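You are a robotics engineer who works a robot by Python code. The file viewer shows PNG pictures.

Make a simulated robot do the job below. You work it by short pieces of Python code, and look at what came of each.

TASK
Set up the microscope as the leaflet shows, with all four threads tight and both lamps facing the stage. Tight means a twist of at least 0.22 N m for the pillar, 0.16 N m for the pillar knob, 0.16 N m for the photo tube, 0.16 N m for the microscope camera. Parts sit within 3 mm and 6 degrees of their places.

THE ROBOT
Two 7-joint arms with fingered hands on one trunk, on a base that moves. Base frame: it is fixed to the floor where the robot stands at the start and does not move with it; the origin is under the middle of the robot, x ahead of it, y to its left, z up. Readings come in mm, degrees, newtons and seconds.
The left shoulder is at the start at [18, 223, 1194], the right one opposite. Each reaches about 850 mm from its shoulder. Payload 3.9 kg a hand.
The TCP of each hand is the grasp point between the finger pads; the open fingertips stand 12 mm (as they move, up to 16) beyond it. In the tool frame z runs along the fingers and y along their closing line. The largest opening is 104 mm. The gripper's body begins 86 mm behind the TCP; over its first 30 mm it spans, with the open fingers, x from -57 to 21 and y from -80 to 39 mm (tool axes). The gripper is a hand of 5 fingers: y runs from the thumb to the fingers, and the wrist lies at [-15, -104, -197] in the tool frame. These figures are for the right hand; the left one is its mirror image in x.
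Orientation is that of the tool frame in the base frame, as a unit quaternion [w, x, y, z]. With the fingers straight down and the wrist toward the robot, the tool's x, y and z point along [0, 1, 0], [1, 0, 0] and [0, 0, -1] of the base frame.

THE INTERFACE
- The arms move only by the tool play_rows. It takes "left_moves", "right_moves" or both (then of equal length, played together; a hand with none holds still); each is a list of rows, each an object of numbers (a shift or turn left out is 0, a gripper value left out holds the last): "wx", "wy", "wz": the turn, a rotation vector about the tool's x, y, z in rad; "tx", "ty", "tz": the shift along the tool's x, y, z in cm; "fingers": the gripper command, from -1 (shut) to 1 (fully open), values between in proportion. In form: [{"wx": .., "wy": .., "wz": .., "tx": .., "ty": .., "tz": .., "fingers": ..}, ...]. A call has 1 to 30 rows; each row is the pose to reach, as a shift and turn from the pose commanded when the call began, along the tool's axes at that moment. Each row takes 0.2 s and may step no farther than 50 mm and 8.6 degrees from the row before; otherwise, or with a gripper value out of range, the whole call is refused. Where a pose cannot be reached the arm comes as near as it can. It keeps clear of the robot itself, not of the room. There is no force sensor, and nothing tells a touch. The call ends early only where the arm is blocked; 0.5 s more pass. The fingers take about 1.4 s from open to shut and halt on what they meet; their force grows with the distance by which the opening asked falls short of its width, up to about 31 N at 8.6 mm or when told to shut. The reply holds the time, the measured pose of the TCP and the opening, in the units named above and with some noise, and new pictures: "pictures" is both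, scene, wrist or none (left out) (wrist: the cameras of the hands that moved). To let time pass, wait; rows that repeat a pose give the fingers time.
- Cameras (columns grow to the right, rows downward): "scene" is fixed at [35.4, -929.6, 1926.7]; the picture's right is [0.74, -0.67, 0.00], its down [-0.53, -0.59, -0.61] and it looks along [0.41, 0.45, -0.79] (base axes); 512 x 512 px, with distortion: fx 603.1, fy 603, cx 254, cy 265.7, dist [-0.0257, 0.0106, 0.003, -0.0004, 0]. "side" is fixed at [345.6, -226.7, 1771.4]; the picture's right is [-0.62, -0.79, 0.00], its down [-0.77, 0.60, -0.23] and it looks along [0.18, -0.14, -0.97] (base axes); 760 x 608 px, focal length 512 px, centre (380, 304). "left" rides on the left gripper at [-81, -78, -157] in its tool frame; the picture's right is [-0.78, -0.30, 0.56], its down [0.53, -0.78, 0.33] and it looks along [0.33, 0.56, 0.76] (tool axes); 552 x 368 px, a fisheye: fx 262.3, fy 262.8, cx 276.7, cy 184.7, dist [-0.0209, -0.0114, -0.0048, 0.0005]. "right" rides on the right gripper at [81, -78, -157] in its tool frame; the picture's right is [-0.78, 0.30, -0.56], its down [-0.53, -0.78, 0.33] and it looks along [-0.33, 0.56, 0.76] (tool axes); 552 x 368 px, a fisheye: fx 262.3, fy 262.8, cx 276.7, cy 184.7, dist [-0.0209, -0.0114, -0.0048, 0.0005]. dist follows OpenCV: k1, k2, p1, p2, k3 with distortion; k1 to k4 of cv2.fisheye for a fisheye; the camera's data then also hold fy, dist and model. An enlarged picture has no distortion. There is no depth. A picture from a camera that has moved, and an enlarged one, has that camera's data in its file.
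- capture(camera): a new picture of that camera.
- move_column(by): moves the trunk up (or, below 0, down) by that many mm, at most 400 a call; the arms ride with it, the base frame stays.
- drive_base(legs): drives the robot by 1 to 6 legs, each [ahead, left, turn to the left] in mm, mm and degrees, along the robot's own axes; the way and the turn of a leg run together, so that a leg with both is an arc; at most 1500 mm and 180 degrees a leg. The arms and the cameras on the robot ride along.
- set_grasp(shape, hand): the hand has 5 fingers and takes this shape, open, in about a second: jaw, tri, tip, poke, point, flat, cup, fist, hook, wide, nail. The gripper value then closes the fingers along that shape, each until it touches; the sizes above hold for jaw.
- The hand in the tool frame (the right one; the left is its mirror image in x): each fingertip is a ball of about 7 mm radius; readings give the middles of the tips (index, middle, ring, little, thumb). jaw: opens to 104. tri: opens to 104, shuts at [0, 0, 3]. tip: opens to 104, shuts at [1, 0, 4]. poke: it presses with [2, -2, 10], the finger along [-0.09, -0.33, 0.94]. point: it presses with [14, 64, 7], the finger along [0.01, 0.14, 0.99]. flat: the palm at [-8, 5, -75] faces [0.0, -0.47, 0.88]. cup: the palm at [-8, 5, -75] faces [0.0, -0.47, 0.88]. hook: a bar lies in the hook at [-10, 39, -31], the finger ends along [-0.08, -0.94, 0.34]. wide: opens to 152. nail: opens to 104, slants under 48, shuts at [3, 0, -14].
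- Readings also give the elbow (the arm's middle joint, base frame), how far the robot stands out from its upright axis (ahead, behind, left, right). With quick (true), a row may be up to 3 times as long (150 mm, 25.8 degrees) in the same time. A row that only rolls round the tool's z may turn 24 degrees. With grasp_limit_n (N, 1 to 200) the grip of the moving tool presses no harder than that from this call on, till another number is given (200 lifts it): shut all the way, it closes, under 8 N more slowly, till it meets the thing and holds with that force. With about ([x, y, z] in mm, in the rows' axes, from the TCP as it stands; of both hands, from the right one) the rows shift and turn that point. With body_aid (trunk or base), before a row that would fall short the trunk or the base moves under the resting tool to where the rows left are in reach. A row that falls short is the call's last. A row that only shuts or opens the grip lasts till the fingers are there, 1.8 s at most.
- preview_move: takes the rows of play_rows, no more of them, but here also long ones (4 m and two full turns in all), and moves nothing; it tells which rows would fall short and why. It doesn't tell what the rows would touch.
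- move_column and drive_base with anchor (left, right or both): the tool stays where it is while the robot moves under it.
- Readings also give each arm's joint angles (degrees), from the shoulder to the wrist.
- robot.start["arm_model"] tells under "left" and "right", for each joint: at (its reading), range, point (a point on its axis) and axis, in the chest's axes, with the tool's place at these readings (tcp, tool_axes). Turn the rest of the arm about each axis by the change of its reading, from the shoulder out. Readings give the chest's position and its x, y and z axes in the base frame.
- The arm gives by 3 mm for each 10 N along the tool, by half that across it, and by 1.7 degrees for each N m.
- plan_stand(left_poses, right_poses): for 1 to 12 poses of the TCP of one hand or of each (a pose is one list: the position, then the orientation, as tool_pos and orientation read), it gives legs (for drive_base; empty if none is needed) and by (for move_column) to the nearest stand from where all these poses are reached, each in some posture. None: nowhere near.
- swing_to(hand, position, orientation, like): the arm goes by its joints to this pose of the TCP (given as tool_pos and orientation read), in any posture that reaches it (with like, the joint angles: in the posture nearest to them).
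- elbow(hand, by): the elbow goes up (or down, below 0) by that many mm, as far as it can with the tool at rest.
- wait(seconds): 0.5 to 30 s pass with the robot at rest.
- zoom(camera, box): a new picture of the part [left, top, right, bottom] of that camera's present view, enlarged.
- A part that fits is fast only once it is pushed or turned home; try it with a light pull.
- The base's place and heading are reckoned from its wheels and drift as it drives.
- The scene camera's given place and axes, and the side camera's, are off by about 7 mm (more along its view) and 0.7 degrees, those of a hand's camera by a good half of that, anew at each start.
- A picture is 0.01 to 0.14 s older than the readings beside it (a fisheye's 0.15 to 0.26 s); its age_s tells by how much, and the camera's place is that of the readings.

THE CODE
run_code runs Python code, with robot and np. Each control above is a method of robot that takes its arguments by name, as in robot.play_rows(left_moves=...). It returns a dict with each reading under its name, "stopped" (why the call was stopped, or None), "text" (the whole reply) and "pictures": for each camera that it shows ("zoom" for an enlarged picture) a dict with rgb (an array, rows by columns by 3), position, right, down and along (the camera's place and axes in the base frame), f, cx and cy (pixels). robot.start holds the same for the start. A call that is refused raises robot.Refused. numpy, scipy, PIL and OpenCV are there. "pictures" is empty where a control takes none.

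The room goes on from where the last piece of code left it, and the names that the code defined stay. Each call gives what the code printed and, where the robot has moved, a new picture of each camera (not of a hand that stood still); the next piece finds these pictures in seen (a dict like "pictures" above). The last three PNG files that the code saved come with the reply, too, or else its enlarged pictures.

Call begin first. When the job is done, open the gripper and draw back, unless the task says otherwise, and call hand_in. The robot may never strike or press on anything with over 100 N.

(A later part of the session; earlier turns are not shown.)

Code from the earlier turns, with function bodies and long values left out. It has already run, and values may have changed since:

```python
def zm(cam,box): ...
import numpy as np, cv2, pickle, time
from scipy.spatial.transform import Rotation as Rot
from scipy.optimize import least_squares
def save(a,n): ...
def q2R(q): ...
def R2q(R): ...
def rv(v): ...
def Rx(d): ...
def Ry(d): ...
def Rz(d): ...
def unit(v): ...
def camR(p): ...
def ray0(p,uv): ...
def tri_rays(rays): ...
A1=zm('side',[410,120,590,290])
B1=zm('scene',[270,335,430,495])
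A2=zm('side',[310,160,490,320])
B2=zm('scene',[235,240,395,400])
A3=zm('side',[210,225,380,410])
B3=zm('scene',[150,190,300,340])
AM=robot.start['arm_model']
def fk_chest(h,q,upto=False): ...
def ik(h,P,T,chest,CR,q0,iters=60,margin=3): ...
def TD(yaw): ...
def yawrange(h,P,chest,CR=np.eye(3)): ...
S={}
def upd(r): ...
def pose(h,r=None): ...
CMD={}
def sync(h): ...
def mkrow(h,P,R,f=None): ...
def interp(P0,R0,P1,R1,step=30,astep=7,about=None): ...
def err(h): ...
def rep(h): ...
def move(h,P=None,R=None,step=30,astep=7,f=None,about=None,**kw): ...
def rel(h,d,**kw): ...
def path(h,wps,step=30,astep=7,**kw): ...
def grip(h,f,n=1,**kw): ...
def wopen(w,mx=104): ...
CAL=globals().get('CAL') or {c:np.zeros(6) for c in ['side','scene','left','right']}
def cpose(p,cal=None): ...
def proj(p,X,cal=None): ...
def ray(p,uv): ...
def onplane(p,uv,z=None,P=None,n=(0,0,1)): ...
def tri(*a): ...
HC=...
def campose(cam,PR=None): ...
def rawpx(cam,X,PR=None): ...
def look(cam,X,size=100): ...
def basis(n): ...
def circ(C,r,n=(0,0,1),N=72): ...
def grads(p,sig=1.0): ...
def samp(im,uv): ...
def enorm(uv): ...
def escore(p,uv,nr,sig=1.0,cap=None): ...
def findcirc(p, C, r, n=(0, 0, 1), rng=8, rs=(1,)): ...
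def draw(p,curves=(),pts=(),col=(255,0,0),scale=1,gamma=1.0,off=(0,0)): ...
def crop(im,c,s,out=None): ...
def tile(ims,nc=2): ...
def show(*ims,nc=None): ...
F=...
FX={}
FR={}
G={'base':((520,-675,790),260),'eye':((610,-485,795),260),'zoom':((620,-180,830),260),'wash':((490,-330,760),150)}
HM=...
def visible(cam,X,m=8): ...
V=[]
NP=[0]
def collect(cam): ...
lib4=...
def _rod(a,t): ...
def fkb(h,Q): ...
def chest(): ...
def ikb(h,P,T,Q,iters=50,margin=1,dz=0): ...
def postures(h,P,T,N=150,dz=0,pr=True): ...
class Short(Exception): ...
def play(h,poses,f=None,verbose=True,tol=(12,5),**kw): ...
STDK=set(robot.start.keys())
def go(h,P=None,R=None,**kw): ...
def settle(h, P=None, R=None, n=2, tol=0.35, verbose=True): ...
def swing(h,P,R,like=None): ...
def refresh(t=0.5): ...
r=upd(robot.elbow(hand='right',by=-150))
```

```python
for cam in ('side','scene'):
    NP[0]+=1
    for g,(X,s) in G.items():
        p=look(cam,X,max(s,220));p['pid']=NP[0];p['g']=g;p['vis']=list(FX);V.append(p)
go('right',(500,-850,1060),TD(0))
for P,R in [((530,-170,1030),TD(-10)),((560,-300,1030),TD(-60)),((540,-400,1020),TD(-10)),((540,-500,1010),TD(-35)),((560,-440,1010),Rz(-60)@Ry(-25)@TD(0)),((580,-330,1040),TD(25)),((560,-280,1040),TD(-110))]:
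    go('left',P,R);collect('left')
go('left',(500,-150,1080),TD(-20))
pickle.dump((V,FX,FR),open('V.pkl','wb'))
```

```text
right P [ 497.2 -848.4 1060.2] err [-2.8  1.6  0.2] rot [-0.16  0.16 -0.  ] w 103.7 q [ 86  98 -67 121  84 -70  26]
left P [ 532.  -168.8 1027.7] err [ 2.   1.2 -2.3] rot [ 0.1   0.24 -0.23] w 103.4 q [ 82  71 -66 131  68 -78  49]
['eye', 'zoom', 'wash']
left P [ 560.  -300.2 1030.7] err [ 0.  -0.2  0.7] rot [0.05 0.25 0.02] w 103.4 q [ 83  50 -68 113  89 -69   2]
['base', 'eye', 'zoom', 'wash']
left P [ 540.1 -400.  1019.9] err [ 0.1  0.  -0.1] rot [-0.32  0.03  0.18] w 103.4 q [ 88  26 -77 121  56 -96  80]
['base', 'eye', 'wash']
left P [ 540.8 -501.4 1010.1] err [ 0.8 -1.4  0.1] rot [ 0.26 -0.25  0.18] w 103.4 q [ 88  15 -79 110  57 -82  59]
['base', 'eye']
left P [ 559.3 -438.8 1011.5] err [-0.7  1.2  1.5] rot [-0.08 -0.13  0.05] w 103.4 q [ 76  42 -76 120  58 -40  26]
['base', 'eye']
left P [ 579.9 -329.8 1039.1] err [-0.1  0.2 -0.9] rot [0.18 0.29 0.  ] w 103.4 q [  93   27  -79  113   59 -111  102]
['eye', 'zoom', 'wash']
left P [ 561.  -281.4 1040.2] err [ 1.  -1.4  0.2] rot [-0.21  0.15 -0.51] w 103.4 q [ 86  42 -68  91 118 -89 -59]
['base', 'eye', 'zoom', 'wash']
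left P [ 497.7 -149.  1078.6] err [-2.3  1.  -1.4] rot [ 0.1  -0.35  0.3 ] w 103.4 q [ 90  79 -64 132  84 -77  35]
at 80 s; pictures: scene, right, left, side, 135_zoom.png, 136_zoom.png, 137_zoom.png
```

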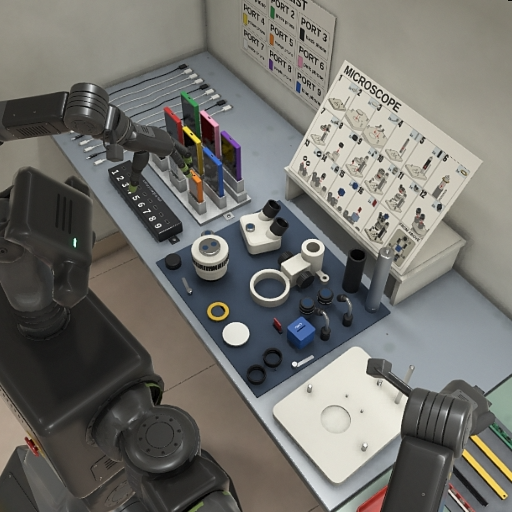

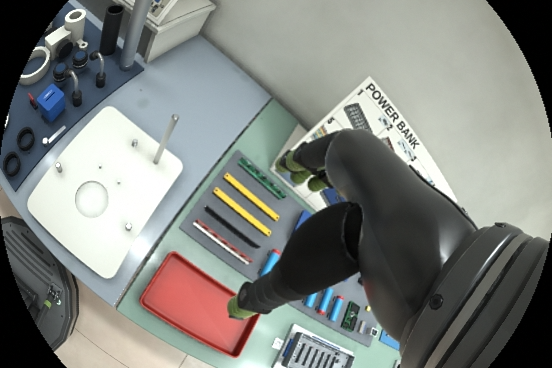

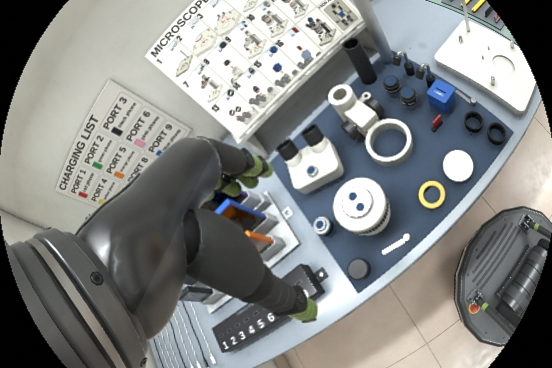

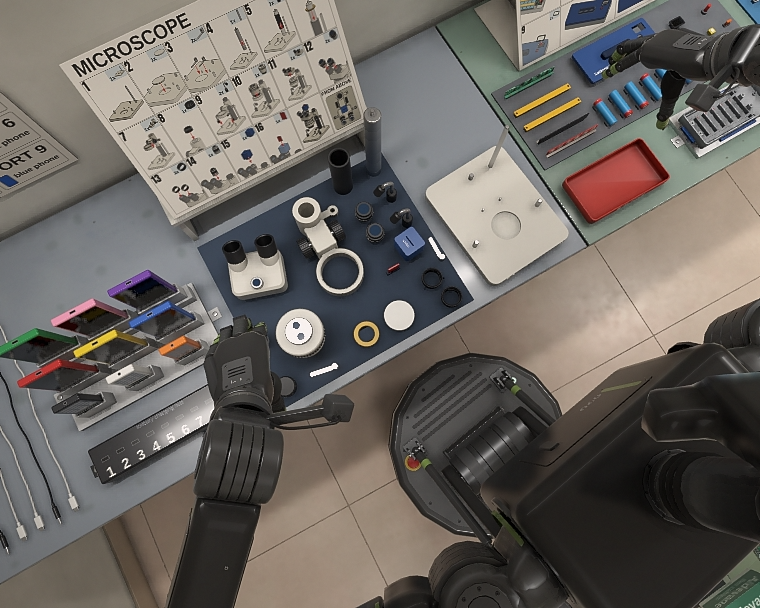

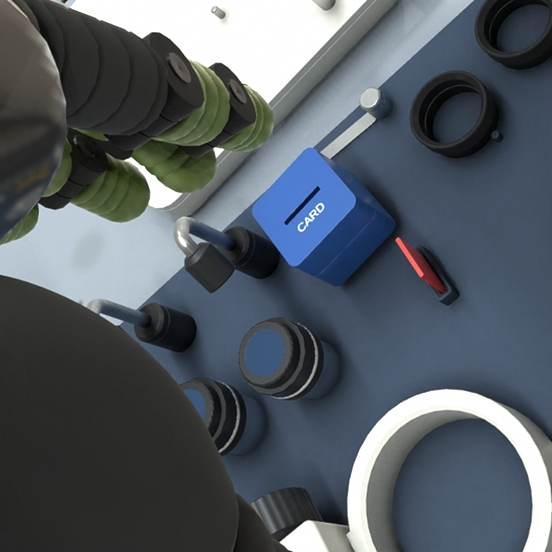

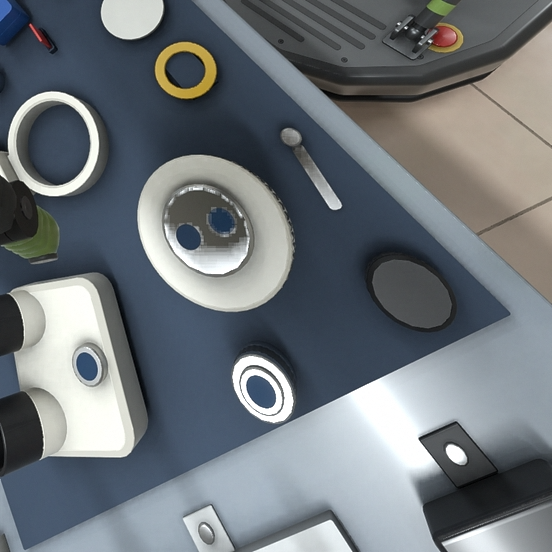

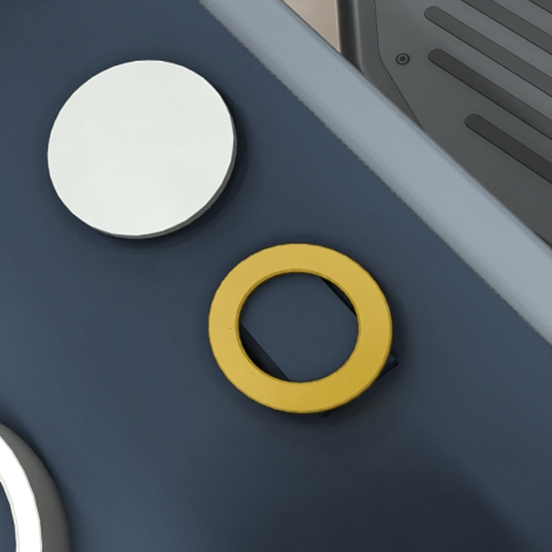

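```python
FR['eye2']=FR['eye1']=11.45;FR['z1']=FR['z2']=6.9;FR['port']=FR['ptube']=7.9
FX['disc']=np.array([482.7,-384.4,766.]);FR['disc']=30.
GF={'base':['lampL','lampR','recess','clip1'],'eye':['eye1','eye2','clip1'],'zoom':['z1','z2','port','ptube'],'wash':['washer','disc']}
def detect(rng,only=None):
    O=[]
    for i,p in enumerate(V):
        if p['f']<280:continue
        for n in GF[p['g']]:
            if only and n not in only:continue
            if n!='disc' and n not in p['vis']:continue
            uv=proj(p,circ(FX[n],FR[n],N=8));H,W=p['rgb'].shape[:2]
            if (uv<3).any() or (uv[:,0]>W-3).any() or (uv[:,1]>H-3).any():continue
            c,sc,_=findcirc(p,FX[n],FR[n],rng=rng);O.append((i,n,c,sc))
    return O
cams=['side','scene','left','right']
def ba(O,fs=0.6):
    names=list(FX)
    x0=np.r_[np.concatenate([CAL[c]*[1,1,1,500,500,500] for c in cams]),np.concatenate([FX[n] for n in names])]
    K=[np.linalg.norm(FX[n]-V[i]['position'])/V[i]['f'] for i,n,c,sc in O]
    def un(x):return {c:x[6*k:6*k+6]/[1,1,1,500,500,500] for k,c in enumerate(cams)},{n:x[24+3*k:27+3*k] for k,n in enumerate(names)}
    def res(x):
        cal,X=un(x)
        return np.r_[np.concatenate([(proj(V[i],X[n],cal)-c)*k for (i,n,c,sc),k in zip(O,K)]),x[:24]*0.03,(x[24:]-x0[24:])*0.01]
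    s=least_squares(res,x0,loss='cauchy',f_scale=fs);cal,X=un(s.x);CAL.update(cal);FX.update(X)
    e=np.linalg.norm(s.fun[:2*len(O)].reshape(-1,2),axis=1);return e
t0=time.time()
O=detect(16,['recess','washer','disc','port','ptube']);e=ba(O,3);print(len(O),np.percentile(e,[50,75,90]))
for n,(a,b,r) in F.items():
    if n not in ['recess','washer','disc','port','ptube']:FX[n]=tri(a,b)[0]
O=detect(5);e=ba(O,1);print(len(O),np.percentile(e,[50,75,90]))
O=detect(2);e=ba(O,0.5);print(len(O),np.percentile(e,[50,75,90]))
for c in cams:print(c,CAL[c][:3],np.degrees(CAL[c][3:]))
for n in FX:print(n,FX[n],np.median([x for x,o in zip(e,O) if o[1]==n]).round(2))
for pid in sorted(set(p['pid'] for p in V)):
    ee=[x for x,o in zip(e,O) if V[o[0]]['pid']==pid]
    if ee:print(pid,[p['cam'] for p in V if p['pid']==pid][0],np.round(ee,1))
print(time.time()-t0)
```

```text
57 [1.58 2.67 5.13]
149 [0.92 2.25 4.47]
149 [0.81 2.28 3.81]
side [ 0.17 -1.86 -2.22] [-0.02 -0.31  0.04]
scene [ -0.53   2.58 -11.  ] [0.72 0.41 0.21]
left [5.45 0.63 0.89] [ 0.2  -0.68 -0.03]
right [5.47 0.95 4.8 ] [-0.69 -0.17  0.11]
lampL [ 508.26 -592.12  803.36] 0.2
lampR [ 496.39 -751.48  803.86] 0.56
recess [ 502.65 -671.86  782.2 ] 0.51
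eye1 [ 650.07 -445.94  813.09] 0.79
eye2 [ 700.09 -455.98  813.47] 0.76
clip1 [ 531.38 -525.77  779.92] 0.92
z1 [ 576.4  -209.87  870.46] 0.83
z2 [ 554.98 -204.76  870.51] 0.8
port [ 701.71 -198.1   828.84] 0.88
ptube [ 623.93 -131.23  801.9 ] 2.87
washer [ 500.61 -307.13  775.87] 1.7
disc [ 490.24 -380.99  777.27] 2.05
1 left [5.4 5.6 6.5 3.1 4.1 2.  4.8 4.9]
2 right [2.  2.  1.7 1.8 0.8 0.4 1.7]
3 left [0.4 0.1 0.8 0.8 0.5 3.  0.4 0.4]
4 right [0.9 1.1 1.3 0.8 2.1 2.3 1.  2.1]
5 right [0.  0.1 0.8 1.  1.1 1.2 3.4 0.4 0.5]
6 right [0.1 0.  0.7 0.1 0.2]
7 right [0.4 0.2 0.3 0.7 0.8 0.4 0.2 0.2 0.1 0.1 0.1 0.1]
8 right [2.5 2.4 1.9 2.6 2.9 2.  2.4 2.2]
12 right [0.1 0.4 0.3 0.3]
13 right [2.7 2.5 3.  4.3 4.3]
14 right [0.5 0.5 0.3 0.3 2.  2. ]
15 side [0.1 0.2 0.5 0.2 0.3 0.4 0.2 0.1 0.1 0.1 2.4 0.4 0.5]
16 scene [0.1 1.6 0.6 0.1 0.  0.1 0.2 0.1 0.  0.3 4.7 0.1 0.1]
17 left [2.1 2.1 2.2 2.9 2.9 4. ]
18 left [2.1 0.3 0.4 0.8 1.3 1.5 0.4 0.5 2.3 2.1]
19 left [3.5 3.2 4.2 2.5 3. ]
20 left [0.3 0.2 0.1 0.4 0.6]
21 left [0.  0.6 0.5 1.  1.1]
22 left [3.8 1.3 0.7]
23 left [5.6 0.9 3.4 2.6 5.7 5.7 0.3 1.4 4.4]
24.89494299888611
at 80 s; pictures: none, as the robot has not moved
```

```python
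ims=[]
for (i,n,c,sc),x in zip(O,e):
    p=V[i]
    if p['pid'] in (1,13,17,19,23,8):
        k=p['f']/np.linalg.norm(FX[n]-p['position'])
        im=draw(p,[circ(FX[n],FR[n],N=16)]);im=crop(im,proj(p,FX[n]),(FR[n]+10)*k*1.2,120);cv2.putText(im,'%d %s'%(p['pid'],n),(2,12),0,0.4,(0,255,0));ims.append(im)
show(*ims,nc=9)
```

```text
at 80 s; pictures: v002.png
```

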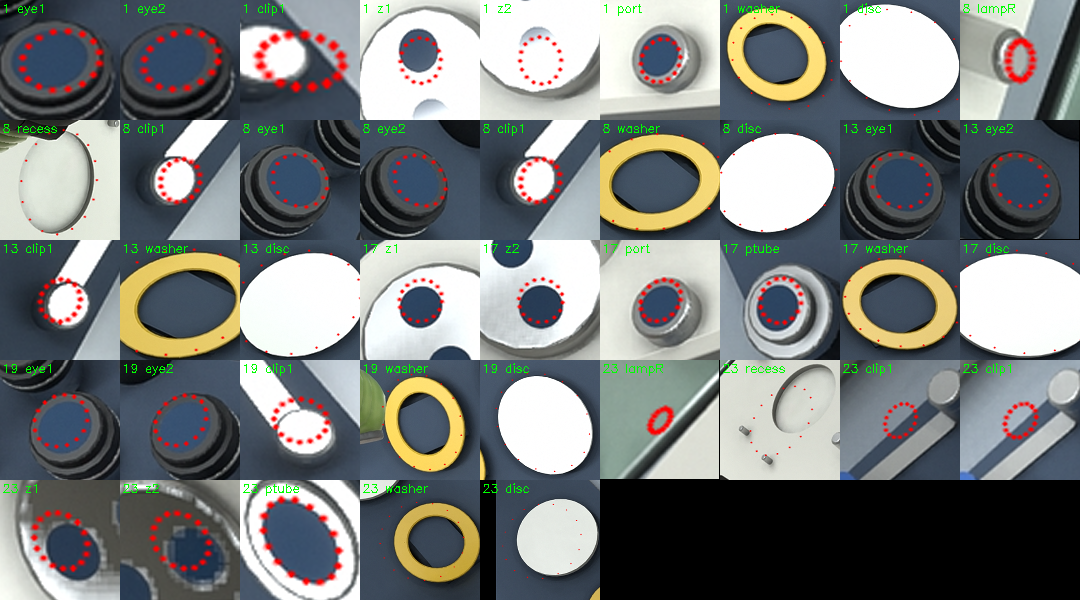

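```python
lib5=r'''
def upd(r):
    S['r']=r;S['fresh']=False; return r
def refresh(t=0.5):
    r=upd(robot.wait(seconds=t));S['fresh']=True;return r
_look0=globals().get('_look0') or look
def look(cam,X,size=100):
    if not S.get('fresh'):refresh(0.6)
    return _look0(cam,X,size)
'''
open('lib5.py','w').write(lib5); exec(lib5)
V=[p for p in V if p['cam'] in ('side','scene')]
refresh();collect('left')
for P,R in [((560,-280,1030),TD(-100)),((560,-300,1030),TD(-55)),((540,-400,1020),TD(-10)),((540,-520,1010),TD(-35)),((560,-440,1010),Rz(-60)@Ry(-25)@TD(0)),((580,-300,1000),TD(25)),((520,-130,1000),TD(-10))]:
    go('left',P,R);collect('left')
go('left',(480,-80,1080),TD(-20))
for P,R in [((530,-720,1020),TD(-10)),((560,-760,1010),TD(35)),((570,-620,1040),TD(80)),((540,-540,1020),TD(25)),((560,-400,1020),TD(50)),((540,-440,1020),TD(0)),((540,-720,1000),Ry(-20)@TD(10))]:
    go('right',P,R);collect('right')
go('right',(520,-780,1060),TD(0));collect('right')
pickle.dump((V,FX,FR),open('V.pkl','wb'))
O=detect(7);e=ba(O,2);print(len(O),np.percentile(e,[50,75,90]))
O=detect(4);e=ba(O,0.7);print(len(O),np.percentile(e,[50,75,90]))
O=detect(2);e=ba(O,0.3);print(len(O),np.percentile(e,[50,75,90]))
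def bareport():
    for c in cams:print(c,CAL[c][:3],np.degrees(CAL[c][3:]))
    for n in FX:print(n,FX[n],np.median([x for x,o in zip(e,O) if o[1]==n]).round(2))
    for pid in sorted(set(p['pid'] for p in V)):
        ee=[x for x,o in zip(e,O) if V[o[0]]['pid']==pid]
        if ee:print(pid,[p['cam'] for p in V if p['pid']==pid][0],np.round(ee,1))
bareport();show(np.zeros((8,8,3),np.uint8))
```

```text
['eye', 'zoom', 'wash']
left P [ 559.  -279.2 1032.4] err [-1.   0.8  2.4] rot [-0.1   0.12  0.24] w 103.4 q [ 84  46 -68  96 114 -82 -49]
['base', 'eye', 'zoom', 'wash']
left P [ 561.1 -299.7 1028.9] err [ 1.1  0.3 -1.1] rot [-0.03  0.11 -0.34] w 103.4 q [ 88  52 -75 115  87 -65   8]
['base', 'eye', 'zoom', 'wash']
left P [ 540.8 -402.4 1020.2] err [ 0.8 -2.4  0.2] rot [ 0.29 -0.35 -0.14] w 103.4 q [ 93  26 -82 121  57 -93  82]
['base', 'eye', 'wash']
left P [ 542.4 -518.6 1010.8] err [2.4 1.4 0.8] rot [0.2  0.11 0.03] w 103.4 q [ 91  12 -82 106  60 -78  60]
['base', 'eye']
left P [ 559.7 -440.4 1011. ] err [-0.3 -0.4  1. ] rot [-0.36 -0.12  0.42] w 103.4 q [ 80  42 -82 120  56 -36  30]
['base', 'eye']
left P [ 580.6 -301.  1000.9] err [ 0.6 -1.   0.9] rot [-0.   -0.   -0.25] w 103.4 q [  87   33  -79  117   53 -108  100]
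['eye', 'zoom', 'wash']
left P [ 519.  -128.4  999.1] err [-1.   1.6 -0.9] rot [-0.04 -0.48  0.02] w 103.4 q [ 85  81 -78 132  67 -67  46]
['zoom', 'wash']
left P [ 479.2  -81.1 1080.5] err [-0.8 -1.1  0.5] rot [ 0.02  0.57 -0.04] w 103.4 q [ 92  91 -68 128  93 -73  19]
right P [ 531.1 -718.6 1018.8] err [ 1.1  1.4 -1.2] rot [-0.25 -0.06  0.43] w 103.7 q [ 82  75 -70 132  62 -84  65]
['base', 'eye']
right P [ 561.3 -761.6 1010.5] err [ 1.3 -1.6  0.5] rot [ 0.41  0.04 -0.18] w 103.7 q [ 78  81 -68 110  95 -61  -7]
['base', 'eye']
right P [ 568.1 -617.6 1039.6] err [-1.9  2.4 -0.4] rot [-0.22  0.13 -0.33] w 103.7 q [ 84  57 -68 100 110 -76 -37]
['base', 'eye', 'zoom', 'wash']
right P [ 538.5 -541.4 1019.8] err [-1.5 -1.4 -0.2] rot [-0.06 -0.1   0.32] w 103.7 q [ 90  52 -78 128  66 -76  52]
['base', 'eye', 'zoom', 'wash']
right P [ 562.9 -400.4 1023.3] err [ 2.9 -0.4  3.3] rot [ 0.   -0.    0.01] w 103.7 q [ 90  29 -79 110  72 -68  33]
['zoom', 'wash']
right P [ 540.3 -439.5 1017.9] err [ 0.3  0.5 -2.1] rot [ 0.24 -0.41 -0.16] w 103.7 q [ 93  24 -83 121  57 -99  92]
['base', 'eye', 'zoom', 'wash']
right P [ 541.7 -720.3  998.2] err [ 1.7 -0.3 -1.8] rot [0.16 0.14 0.16] w 103.7 q [ 80  89 -84 138  38 -48  58]
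['base', 'eye']
right P [ 518.8 -778.4 1063.3] err [-1.2  1.6  3.3] rot [-0.08  0.08 -0.16] w 103.7 q [ 91  87 -71 126  77 -76  40]
['base', 'eye']
126 [0.97 1.56 2.59]
126 [0.61 1.58 2.84]
126 [0.46 1.61 2.82]
side [-0.12 -5.29 -4.49] [-0.37 -0.3  -0.19]
scene [ -5.52 -10.51  -9.02] [0.16 0.5  0.13]
left [-0.84 -2.11 -0.24] [-0.41  0.02 -0.15]
right [2.75 2.49 2.9 ] [-0.43 -0.01 -0.05]
lampL [ 506.52 -590.09  804.38] 0.62
lampR [ 495.36 -750.18  803.77] 0.17
recess [ 501.03 -670.01  782.48] 0.28
eye1 [ 648.47 -443.63  812.12] 0.57
eye2 [ 698.82 -453.5   812.13] 0.77
clip1 [ 529.72 -523.67  780.49] 0.39
z1 [ 574.48 -207.91  869.21] 0.24
z2 [ 553.04 -202.85  869.27] 0.16
port [ 701.56 -195.49  823.63] 0.89
ptube [ 617.11 -130.13  808.51] 0.5
washer [ 498.43 -305.67  775.05] 1.01
disc [ 487.99 -379.83  777.84] 1.02
15 side [0.2 0.1 0.3 0.4 0.1 0.1 0.4 0.1 0.  0.5 0.  0.2 0.1]
16 scene [0.2 2.3 0.1 0.2 0.1 0.1 0.1 0.1 0.  1.  0.1 0.2 0.1]
24 left [3.6 3.6 1.5 1.8 1.8 1.6 1.7 2.1 2.2]
25 left [0.1 0.2 0.2 0.3 0.1 0.4 0.2 0.1 0.4 0.3]
26 left [1.2 0.1 0.1 0.8 0.8 0.4 1.7 1.  0.8]
27 left [1.4 1.3 2.4 1.  1.4]
28 left [0.2 0.4 0.3 0.5 0.4]
29 left [1.5 0.1 0.3 0.3 0.4]
30 left [0.1 2.6 3.5]
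31 left [0.  0.2 0.1 0.1 0.3 0.5]
32 right [2.4 1.8 2.1 2.5]
33 right [0.6 0.1 0.3 0.7 1.6 1.9 0.7]
34 right [3.1 3.  3.7 3.1 3.1 3.2 3.4 3.1 3.5]
35 right [0.9 1.8 0.3 0.4 0.4 0.4 0.3 0.  4.  2.7 1.2 1.3]
36 right [1.1 1.3 0.8 0.5 2.1 2.6]
37 right [0.2 0.1 0.3 0.2 0.5 0.4]
39 right [0.6 1.1 0.5 0.9]
at 124 s; pictures: scene, right, left, side, v003.png
```

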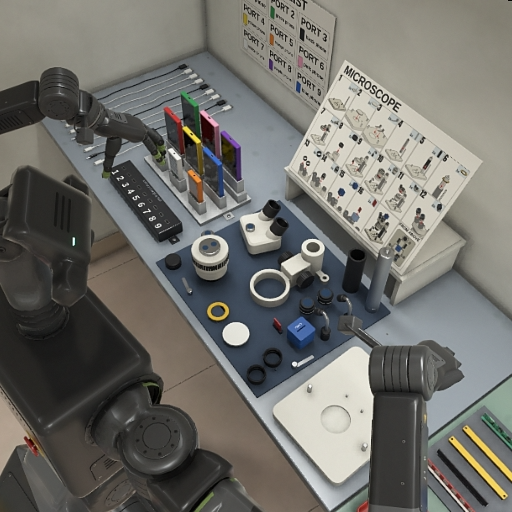

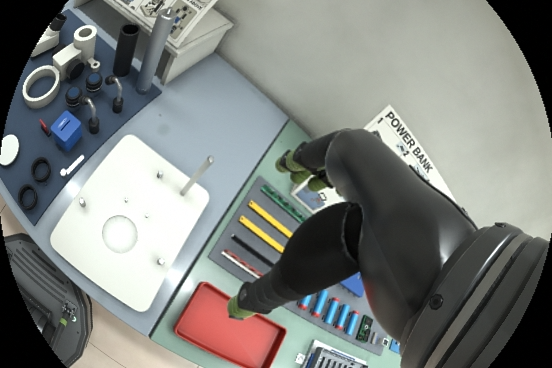

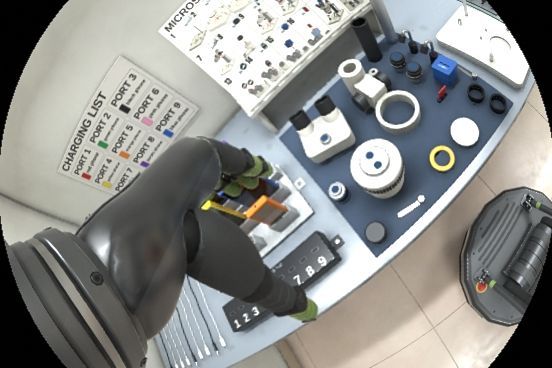

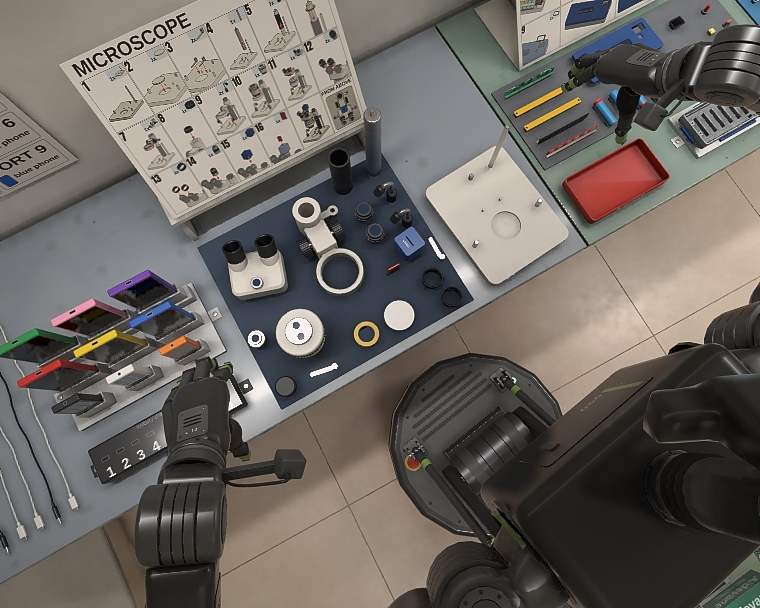

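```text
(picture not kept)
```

```python
O=detect(5)
pids=sorted(set(V[o[0]]['pid'] for o in O if V[o[0]]['cam'] in HC))
def ba2(O,sp=1.0,sr=0.2,fs=0.4):
    names=list(FX);nn=len(names)
    x0=np.r_[np.concatenate([CAL[c]*[1,1,1,500,500,500] for c in cams]),np.concatenate([FX[n] for n in names]),np.zeros(6*len(pids))]
    K=[np.linalg.norm(FX[n]-V[i]['position'])/V[i]['f'] for i,n,c,sc in O]
    def un(x):return {c:x[6*k:6*k+6]/[1,1,1,500,500,500] for k,c in enumerate(cams)},{n:x[24+3*k:27+3*k] for k,n in enumerate(names)},{p:x[24+3*nn+6*k:24+3*nn+6*k+6] for k,p in enumerate(pids)}
    def res(x):
        cal,X,D=un(x);out=[];RD={p:rv(np.radians(d[3:]*sr)) for p,d in D.items()}
        for (i,n,c,sc),k in zip(O,K):
            p=V[i];Y=X[n]
            if p['pid'] in D:
                T=p['tool'][0];Y=T+RD[p['pid']].T@(Y-T-D[p['pid']][:3]*sp)
            r=(proj(p,Y,cal)-c)*k/0.25;nr=np.linalg.norm(r)+1e-9
            out.append(r/nr*np.sqrt(np.log1p((nr/2)**2))*2)
        return np.r_[np.concatenate(out),x[:24]/6,x[24+3*nn:]]
    s=least_squares(res,x0,max_nfev=40);cal,X,D=un(s.x);CAL.update(cal);FX.update(X)
    e=np.linalg.norm(s.fun[:2*len(O)].reshape(-1,2),axis=1)*0.25;return e,D
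t0=time.time();e,D=ba2(O);print(np.percentile(e,[50,75,90]),time.time()-t0);bareport()
for p in D:
    v=[v for v in V if v['pid']==p][0];print(p,v['cam'],v['tool'][0],D[p][:3],D[p][3:]*0.2)
```

```text
[0.08 0.13 0.38] 20.93715190887451
side [-2.74 -4.63 -0.99] [-0.26 -0.18 -0.23]
scene [ 0.15 -3.5  -5.55] [0.44 0.32 0.09]
left [ 0.12 -0.75  1.69] [-0.23 -0.12 -0.24]
right [ 3.78 -0.14  5.08] [-0.68 -0.14 -0.11]
lampL [ 508.23 -590.41  803.68] 0.11
lampR [ 496.9  -749.74  803.81] 0.09
recess [ 502.64 -670.11  781.99] 0.08
eye1 [ 649.7  -443.9   811.37] 0.09
eye2 [ 699.72 -453.75  811.66] 0.15
clip1 [ 531.09 -524.14  779.74] 0.07
z1 [ 575.6  -208.54  868.5 ] 0.11
z2 [ 554.22 -203.51  868.47] 0.07
port [ 700.96 -196.22  825.45] 0.1
ptube [ 617.43 -131.39  809.54] 0.07
washer [ 499.87 -306.38  774.76] 0.09
disc [ 489.46 -380.44  777.33] 0.07
15 side [0.1 0.  0.2 0.2 0.1 0.2 0.2 0.  0.  0.1 0.  0.1 0.1]
16 scene [0.1 0.8 0.2 0.  0.1 0.1 0.1 0.1 0.1 0.3 0.1 0.1 0. ]
24 left [1.1 1.  0.1 0.1 0.  0.  0.1 0.1 0.2]
25 left [0.1 0.1 0.1 0.  0.1 0.3 0.1 0.1 0.1 0. ]
26 left [0.5 0.  0.1 1.2 0.1 0.1 0.  0.1 0.2]
27 left [0.  1.  0.1 0.  0.1]
28 left [0.  0.1 0.1 0.  0. ]
29 left [0.6 0.1 0.1 0.1 0.1]
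30 left [0.  0.1 0. ]
31 left [0.1 0.1 0.  0.1 0.1 0. ]
32 right [0.  0.1 0.1 0.1]
33 right [0.2 0.1 0.  0.2 0.1 0.1 0.2]
34 right [0.  0.1 0.1 0.1 0.1 0.9 1.1 0.1 0.1]
35 right [0.1 0.3 0.1 0.1 1.1 0.1 0.1 0.1 0.6 1.  0.  0.1]
36 right [0.1 0.1 0.1 0.  0.1 0.1]
37 right [1.2 0.  0.1 0.  0.1 0. ]
39 right [0.1 0.1 0.  0.1]
24 left [ 497.6 -149.  1078.5] [-1.14  0.39 -0.32] [-0.11  0.05 -0.  ]
25 left [ 559.  -279.1 1032.3] [0.89 0.27 0.1 ] [ 0.07 -0.09 -0.01]
26 left [ 561.3 -299.3 1028.5] [ 0.06 -0.86 -0.86] [0.03 0.02 0.03]
27 left [ 539.4 -402.5 1018.2] [0.39 0.25 0.48] [ 0.02 -0.11  0.09]
28 left [ 542.3 -518.6 1010.7] [ 0.34 -0.24 -0.25] [ 0.   -0.07 -0.03]
29 left [ 559.8 -439.9 1011.3] [-0.3   0.18 -0.16] [ 0.09 -0.    0.06]
30 left [ 580.5 -301.2 1000.7] [0.12 0.29 0.29] [ 0.05  0.03 -0.09]
31 left [ 519.  -128.6  999.1] [ 0.15 -0.75  0.53] [-0.16 -0.02  0.02]
32 right [ 531.2 -718.6 1018.9] [-0.8   0.71 -0.85] [ 0.06  0.11 -0.03]
33 right [ 560.9 -761.4 1010. ] [ 0.08 -0.06 -0.35] [-0.11 -0.05 -0.06]
34 right [ 568.1 -617.7 1039.5] [-0.18  0.63  0.78] [0.16 0.03 0.05]
35 right [ 538.4 -541.5 1019.7] [-0.27 -0.22  0.7 ] [-0.13  0.1   0.05]
36 right [ 562.2 -400.4 1022.3] [ 0.19  0.35 -0.97] [ 0.01 -0.06 -0.08]
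37 right [ 540.7 -439.8 1018.1] [ 0.11 -0.45 -0.17] [ 0.07 -0.03  0.05]
39 right [ 518.6 -778.2 1063.4] [ 0.24 -0.44  0.82] [ 0.06 -0.01  0.  ]
at 124 s; pictures: none, as the robot has not moved
```

```python
for p in V:
    if p['pid'] in D:
        d=D[p['pid']];p['fix']=(p['tool'][0],d[:3]*1.0,rv(np.radians(d[3:]*0.2)))
lib6=r'''
def cpose(p,cal=None):
    c=(cal or CAL)[p['cam']]
    if '_R' not in p:p['_R']=camR(p)
    R=p['_R'];o=np.array(p['position'],float)+R@c[:3];R=R@rv(c[3:])
    if p.get('fix') is not None:
        T,d,Q=p['fix'];o=T+d+Q@(o-T);R=Q@R
    return o,R
def rect(p,O,u,v,ur,vr,k=None,grid=10,gamma=1.0,lab=(0,0),W=550,curves=()):
    # picture mapped on the plane O+a*u+b*v; a grows right, b grows up
    O=np.array(O,float);u=np.array(u,float);v=np.array(v,float);k=k or W/max(ur[1]-ur[0],vr[1]-vr[0])
    a=ur[0]+np.arange(int((ur[1]-ur[0])*k))/k;b=vr[1]-np.arange(int((vr[1]-vr[0])*k))/k
    uv=proj(p,O+a[None,:,None]*u+b[:,None,None]*v).astype(np.float32)
    im=cv2.remap(p['rgb'],uv[...,0],uv[...,1],cv2.INTER_CUBIC)
    if gamma!=1:im=(255*(im/255.)**gamma).astype(np.uint8)
    if grid:
        ov=im.copy();H,Wd=im.shape[:2];tx=[]
        for g in np.arange(np.ceil((ur[0]+lab[0])/grid)*grid,ur[1]+lab[0],grid):
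            x=int(round((g-lab[0]-ur[0])*k));cv2.line(ov,(x,0),(x,H),(0,255,0),1);tx.append(('%g'%g,(x+1,H-3)))
        for g in np.arange(np.ceil((vr[0]+lab[1])/grid)*grid,vr[1]+lab[1],grid):
            y=int(round((vr[1]-(g-lab[1]))*k));cv2.line(ov,(0,y),(Wd,y),(0,255,0),1);tx.append(('%g'%g,(1,y-2)))
        im=cv2.addWeighted(im,0.75,ov,0.25,0)
        for t,xy in tx:cv2.putText(im,t,xy,0,0.36,(255,60,60),1,cv2.LINE_AA)
    o,_=cpose(p);n=np.cross(u,v);cols=[(255,0,0),(0,200,255),(255,0,255),(255,255,0)]
    for i,c in enumerate(curves):
        d=np.array(c,float)-o;Y=o+d*(((O-o)@n)/(d@n))[:,None]-O
        for x,y in zip(((Y@u)-ur[0])*k,(vr[1]-(Y@v))*k):
            if abs(x)<5000 and abs(y)<5000:cv2.circle(im,(int(x*8),int(y*8)),7,cols[i%4],-1,cv2.LINE_AA,3)
    return im
def top(p,C,s,**kw):
    # seen from above, x up and -y to the right; column labels are -y
    return rect(p,C,(0,-1,0),(1,0,0),(-s,s),(-s,s),lab=(-C[1],C[0]),**kw)
def elev(p,C,s,zr,**kw):
    o,_=cpose(p);d=np.array(C,float)-o;d[2]=0;d=unit(d)
    return rect(p,(C[0],C[1],0),(d[1],-d[0],0),(0,0,1),(-s,s),zr,**kw)
def fitcirc(ps,C,r,n=(0,0,1),w=1.5,free='xyzr',it=3,vis=None,pr=True,cap=0.25):
    # edge fit of one circle in several pictures; w search width in mm
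    C=np.array(C,float);n=unit(n)
    for t in range(it):
        obs=[]
        for j,p in enumerate(ps):
            X=circ(C,r,n,90);uv=proj(p,X);nr=enorm(uv);o,R=cpose(p);k=p['f']/((C-o)@R[:,2]);ww=max(w*k/(1+t*0.7),2.0)
            g=np.arange(-ww,ww+.01,0.25);sc=escore(p,uv[:,None]+g[None,:,None]*nr[:,None],nr[:,None],0.8)**2
            i=(sc*np.exp(-0.5*(g/ww)**2)).argmax(1);s=sc[np.arange(90),i];ok=(i>0)&(i<len(g)-1)&(s>1.5)
            if vis is not None:ok&=vis(X,o,C)
            obs.append((p,ok,uv+g[i][:,None]*nr,nr,k))
        def un(x):
            C2=C+np.array([x[0]*('x' in free),x[1]*('y' in free),x[2]*('z' in free)]);r2=r+x[3]*('r' in free)
            a,b=basis(n);n2=unit(n+(a*x[4]+b*x[5])*0.03*('n' in free));return C2,r2,n2
        def res(x):
            C2,r2,n2=un(x);a,b=basis(n);Q=Rot.align_vectors([n2],[n])[0].as_matrix() if 'n' in free else np.eye(3)
            X=C2+(circ((0,0,0),r2,n,90))@Q.T
            return np.r_[np.concatenate([(((proj(p,X)-e)*nr).sum(1)/k)[ok] for p,ok,e,nr,k in obs]),x*0.02]
        s=least_squares(res,np.zeros(6),loss='cauchy',f_scale=cap);C,r,n=un(s.x)
    if pr:print('circ',C,'r %.2f'%r,'n',n.round(3).tolist() if 'n' in free else '','med %.2f'%np.median(np.abs(s.fun)),'N',len(s.fun))
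    return C,r,n
def views(X,m=20,cam=None,src=None):
    o=[]
    for p in (src or V):
        uv=proj(p,X);H,W=p['rgb'].shape[:2]
        if p['f']>280 and m<uv[0]<W-m and m<uv[1]<H-m and (cam is None or p['cam'] in cam):
            if p['cam'] in HC:
                uv2,_=rawpx(p['cam'],X,p['tool'])
                if p['cam']=='left':uv2[0]=552-uv2[0]
                if cv2.pointPolygonTest(HM,(float(uv2[0]),float(uv2[1])),True)>-10:continue
            oo,R=cpose(p);o.append((p['f']/((np.array(X)-oo)@R[:,2]),len(o),p))
    return [p for k,_,p in sorted(o,reverse=True)]
'''
open('lib6.py','w').write(lib6); exec(lib6)
vb=views(FX['recess']);print([(p['pid'],p['cam']) for p in vb])
fitcirc(vb,FX['recess'],30.7,free='xyzrn')
fitcirc(views(FX['disc']),FX['disc'],30,free='xyzrn')
fitcirc(views(FX['washer']),FX['washer'],25,free='xyzrn')
fitcirc(views(FX['washer']),FX['washer'],16.5,free='xyzrn')
for n,a,pa,b,pb in [('rodtop',A1,(405,24),B1,(453,102)),('stud',A1,(277,197),B1,(350,146)),('pinL',A1,(320,320),B1,(245,189)),('pinR',A1,(381,280),B1,(293,239)),
 ('cam',A2,(417,307),B2,(210,284)),('cup1',A2,(502,448),B2,(120,369)),('cup2',A2,(577,519),B2,(68,422)),('card',A2,(357,407),B2,(136,260)),('eyelet',A2,(123,191),B2,(286,121)),('bore',A2,(24,190),B2,(248,22)),('ring',A2,(152,420),B2,(110,146)),
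 ('knob',A3,(347,531),B3,(79,237)),('zoom',A3,(392,347),B3,(203,190)),('tubeL',A3,(173,74),B3,(426,51)),('tubeR',A3,(279,53),B3,(452,112))]:
    X,d=tri((a,pa),(b,pb));print(n,X,np.round(d,2));globals().setdefault('PT',{})[n]=X
sb=[p for p in V if p['cam']=='side'];cb=[p for p in V if p['cam']=='scene']
show(top(sb[0],(535,-672,782),130,grid=20,W=700))
```

```text
[(15, 'side'), (25, 'left'), (16, 'scene'), (35, 'right'), (37, 'right'), (29, 'left'), (28, 'left'), (26, 'left'), (32, 'right'), (33, 'right'), (39, 'right')]
circ [ 502.62 -670.12  782.17] r 30.58 n [-0.001, -0.007, 1.0] med 0.11 N 996
circ [ 489.48 -380.44  777.21] r 30.00 n [-0.003, -0.0, 1.0] med 0.09 N 1404
circ [ 499.86 -306.39  774.7 ] r 24.95 n [-0.006, -0.002, 1.0] med 0.09 N 1176
circ [ 499.87 -306.39  774.51] r 16.41 n [0.007, 0.001, 1.0] med 0.09 N 1176
rodtop [ 623.68 -730.45  930.87] [0.14 0.14]
stud [ 627.66 -678.59  796.6 ] [0.39 0.39]
pinL [ 555.84 -651.39  791.38] [0.24 0.24]
pinR [ 552.99 -695.25  790.95] [0.01 0.01]
cam [ 589.02 -484.06  812.31] [0.77 0.77]
cup1 [ 508.51 -478.84  783.62] [0.54 0.54]
cup2 [ 454.48 -485.15  785.34] [0.67 0.67]
card [ 570.14 -429.41  798.25] [0.83 0.83]
eyelet [ 748.94 -407.97  778.86] [0.08 0.08]
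bore [ 753.87 -356.32  844.98] [0.11 0.11]
ring [ 631.23 -341.02  788.65] [0.85 0.85]
knob [ 514.03 -120.38  781.29] [0.72 0.72]
zoom [ 564.86 -206.49  869.09] [0.05 0.05]
tubeL [ 779.12 -199.77  847.34] [1.26 1.26]
tubeR [ 751.57 -255.56  847.62] [0.97 0.97]
at 124 s; pictures: v004.png
```

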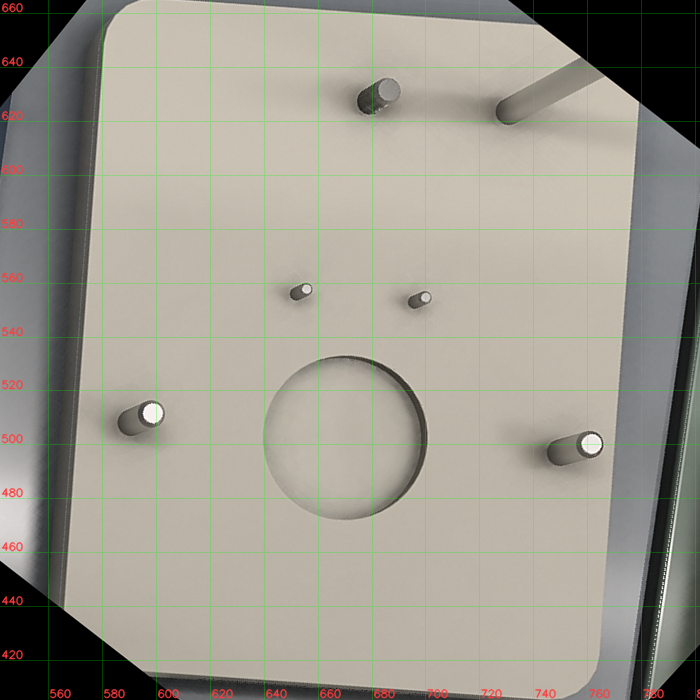

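```python
W={}
go('left',(440,-250,1000),TD(0))
go('left',(430,-330,900),Ry(-15)@TD(0))
for n,X,s in [('eye',(675,-450,795),110),('lamp',(650,-510,800),130),('cam',(580,-470,790),110),('cup',(480,-490,775),120),('hold',(700,-350,800),200),('pil',(785,-490,860),240),('wash',(495,-345,775),150),('clip',(545,-525,775),70)]:
    W[n]=look('left',X,s);print(n,visible('left',X))
show(W['eye'],W['lamp'],W['cam'],W['cup']);show(W['hold'],W['pil'],W['wash'],W['clip'])
```

```text
NOTE left hand out of reach, approached as far as the arm can : row 4 (row 4: joint 4 at its end (1 is at the shoulder); short by 10.0 mm and 1.0 degrees)
STOPPED None
left P [ 461.8 -168.5 1040.2] err [21.8 81.5 40.2] rot [ 0.08  0.41 -9.49] w 103.4 q [ 89  79 -69 144  74 -80  56]
Traceback (most recent call last):
  File "code24", line 3, in <module>
    go('left',(440,-250,1000),TD(0))
    ~~^^^^^^^^^^^^^^^^^^^^^^^^^^^^^^
Short: None
at 125 s; pictures: scene, left, side
```

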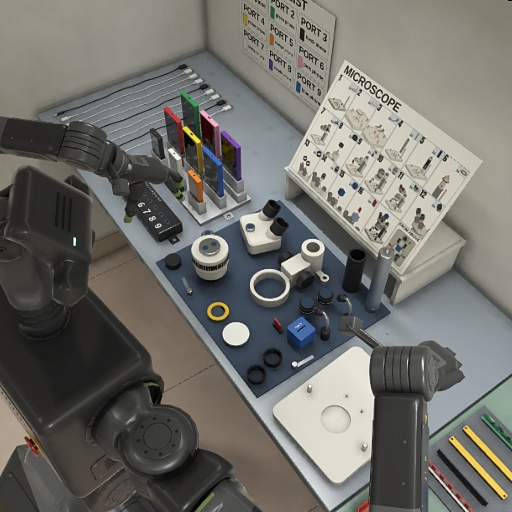

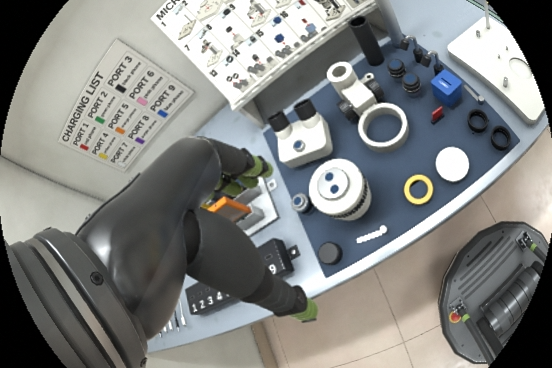

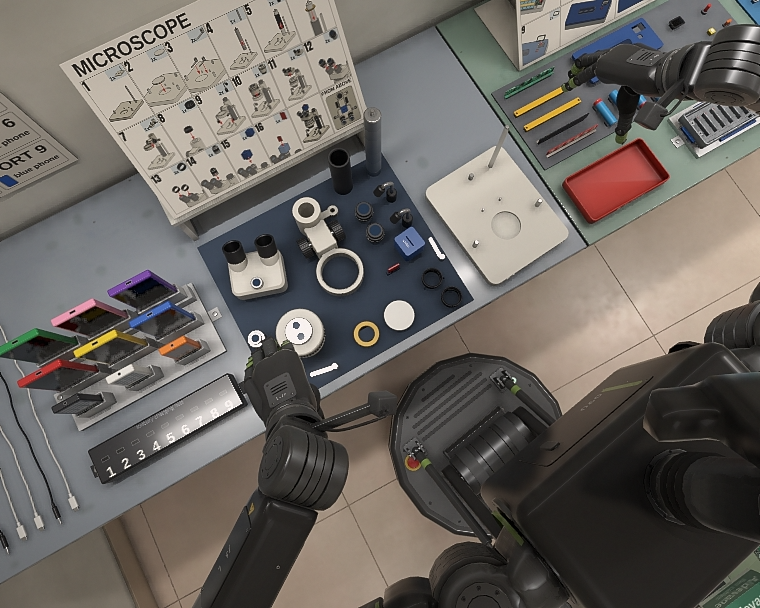

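```python
lib7=r'''
def pv(h,wps):
    rows=[mkrow(h,P,R) for P,R in wps][:30]
    r=robot.preview_move(**{h+'_moves':rows});k=[k for k in r if 'short' in k]
    return r[k[0]] if k else None
def go(h,P=None,R=None,check=True,**kw):
    P0,R0=CMD[h];sync(h);P=P0 if P is None else np.array(P,float);R=R0 if R is None else R
    if check:
        m=pv(h,[(P,R)])
        if m:print('PREVIEW',P,m);raise Short('preview')
    return move(h,P,R,**kw)
'''
open('lib7.py','w').write(lib7); exec(lib7)
go('left',(540,-300,1000),TD(-10))
go('left',(530,-370,880),TD(-10))
for n,X,s in [('eye',(675,-450,795),110),('lamp',(650,-510,800),130),('cam',(580,-470,790),110),('cup',(480,-490,775),120),('hold',(700,-350,800),200),('pil',(785,-490,860),240),('wash',(490,-380,775),90),('clip',(545,-525,775),70)]:
    W[n]=look('left',X,s);print(n,visible('left',X))
show(W['eye'],W['lamp'],W['cam'],W['cup']);show(W['hold'],W['pil'],W['wash'],W['clip'])
```

```text
left P [ 539.  -301.3  999.9] err [-1.  -1.3 -0.1] rot [-0.15  0.18  0.18] w 103.4 q [ 88  46 -80 130  57 -86  73]
left P [ 531.1 -370.1  879.1] err [ 1.1 -0.1 -0.9] rot [-0.07  0.09 -0.3 ] w 103.4 q [ 74  33 -91 124  35 -84  83]
eye True
lamp True
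cam True
cup True
hold False
pil True
wash True
clip True
at 130 s; pictures: scene, left, side, v005.png, v006.png
```

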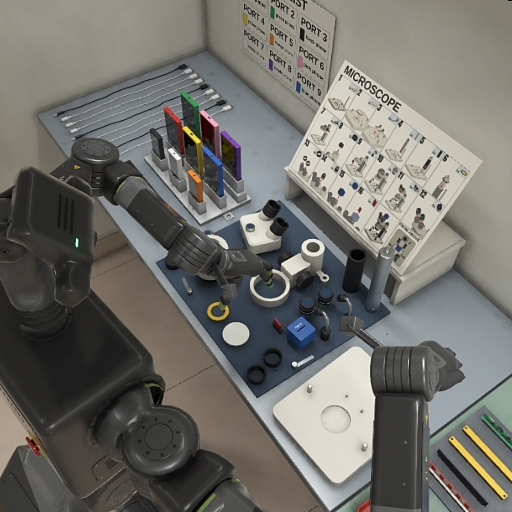

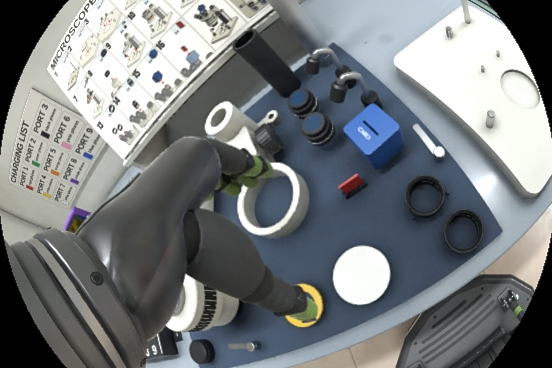

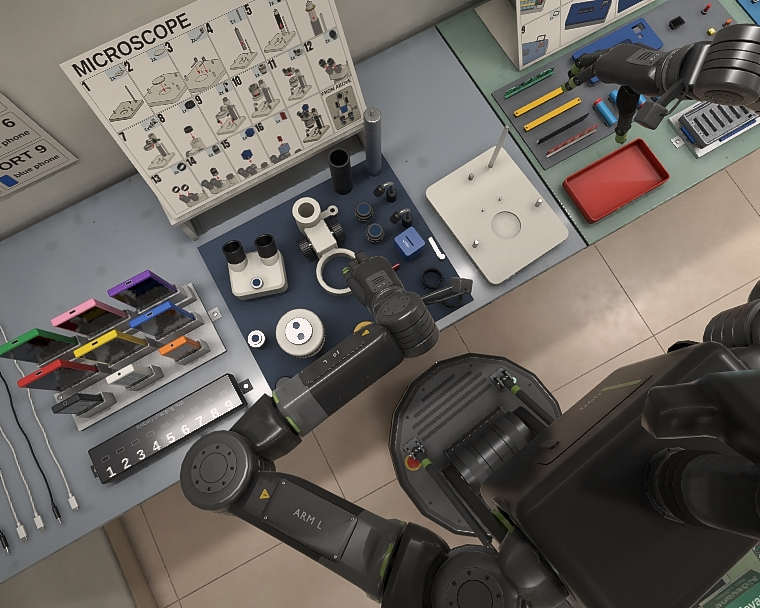

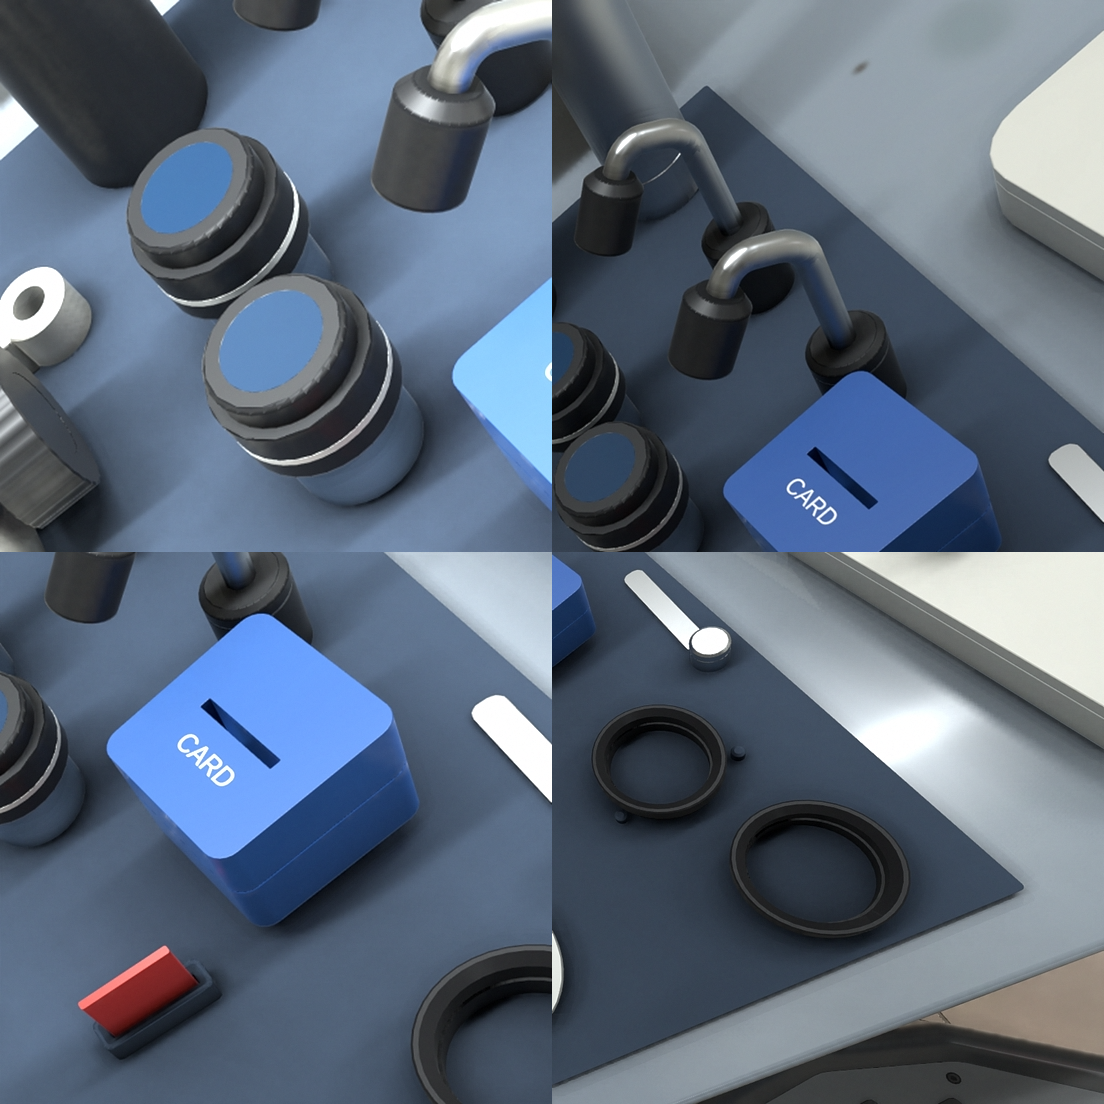

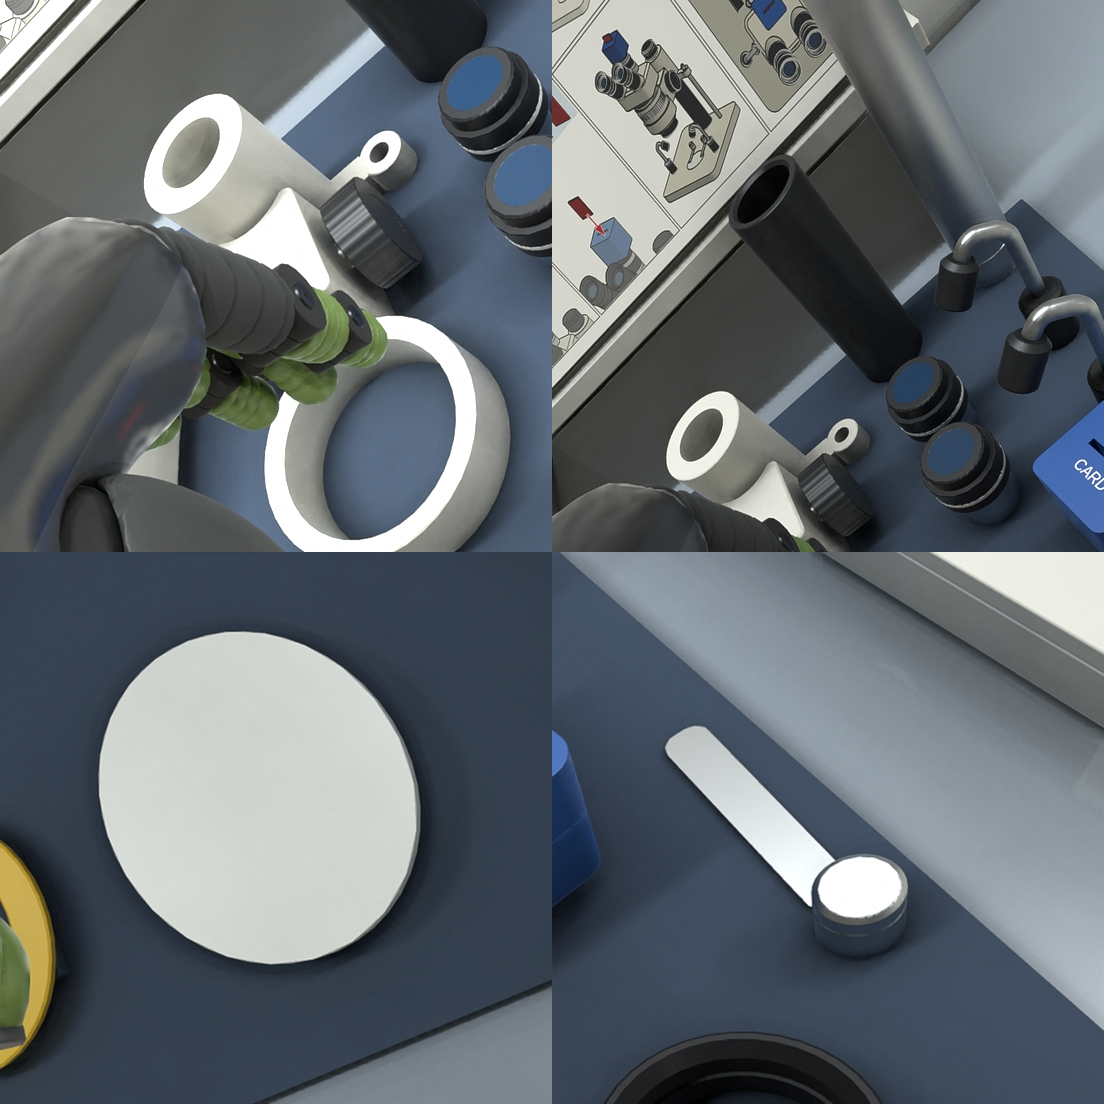

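```python
Ps=look('side',(785,-490,900),220);Pc=look('scene',(785,-490,870),260)
show(Ps,Pc)
show(elev(W['eye'],FX['eye1'],30,(755,815),grid=5,gamma=0.7),elev(W['clip'],FX['clip1'],15,(758,788),grid=5,gamma=0.7))
```

```text
at 130 s; pictures: v007.png, v008.png
```

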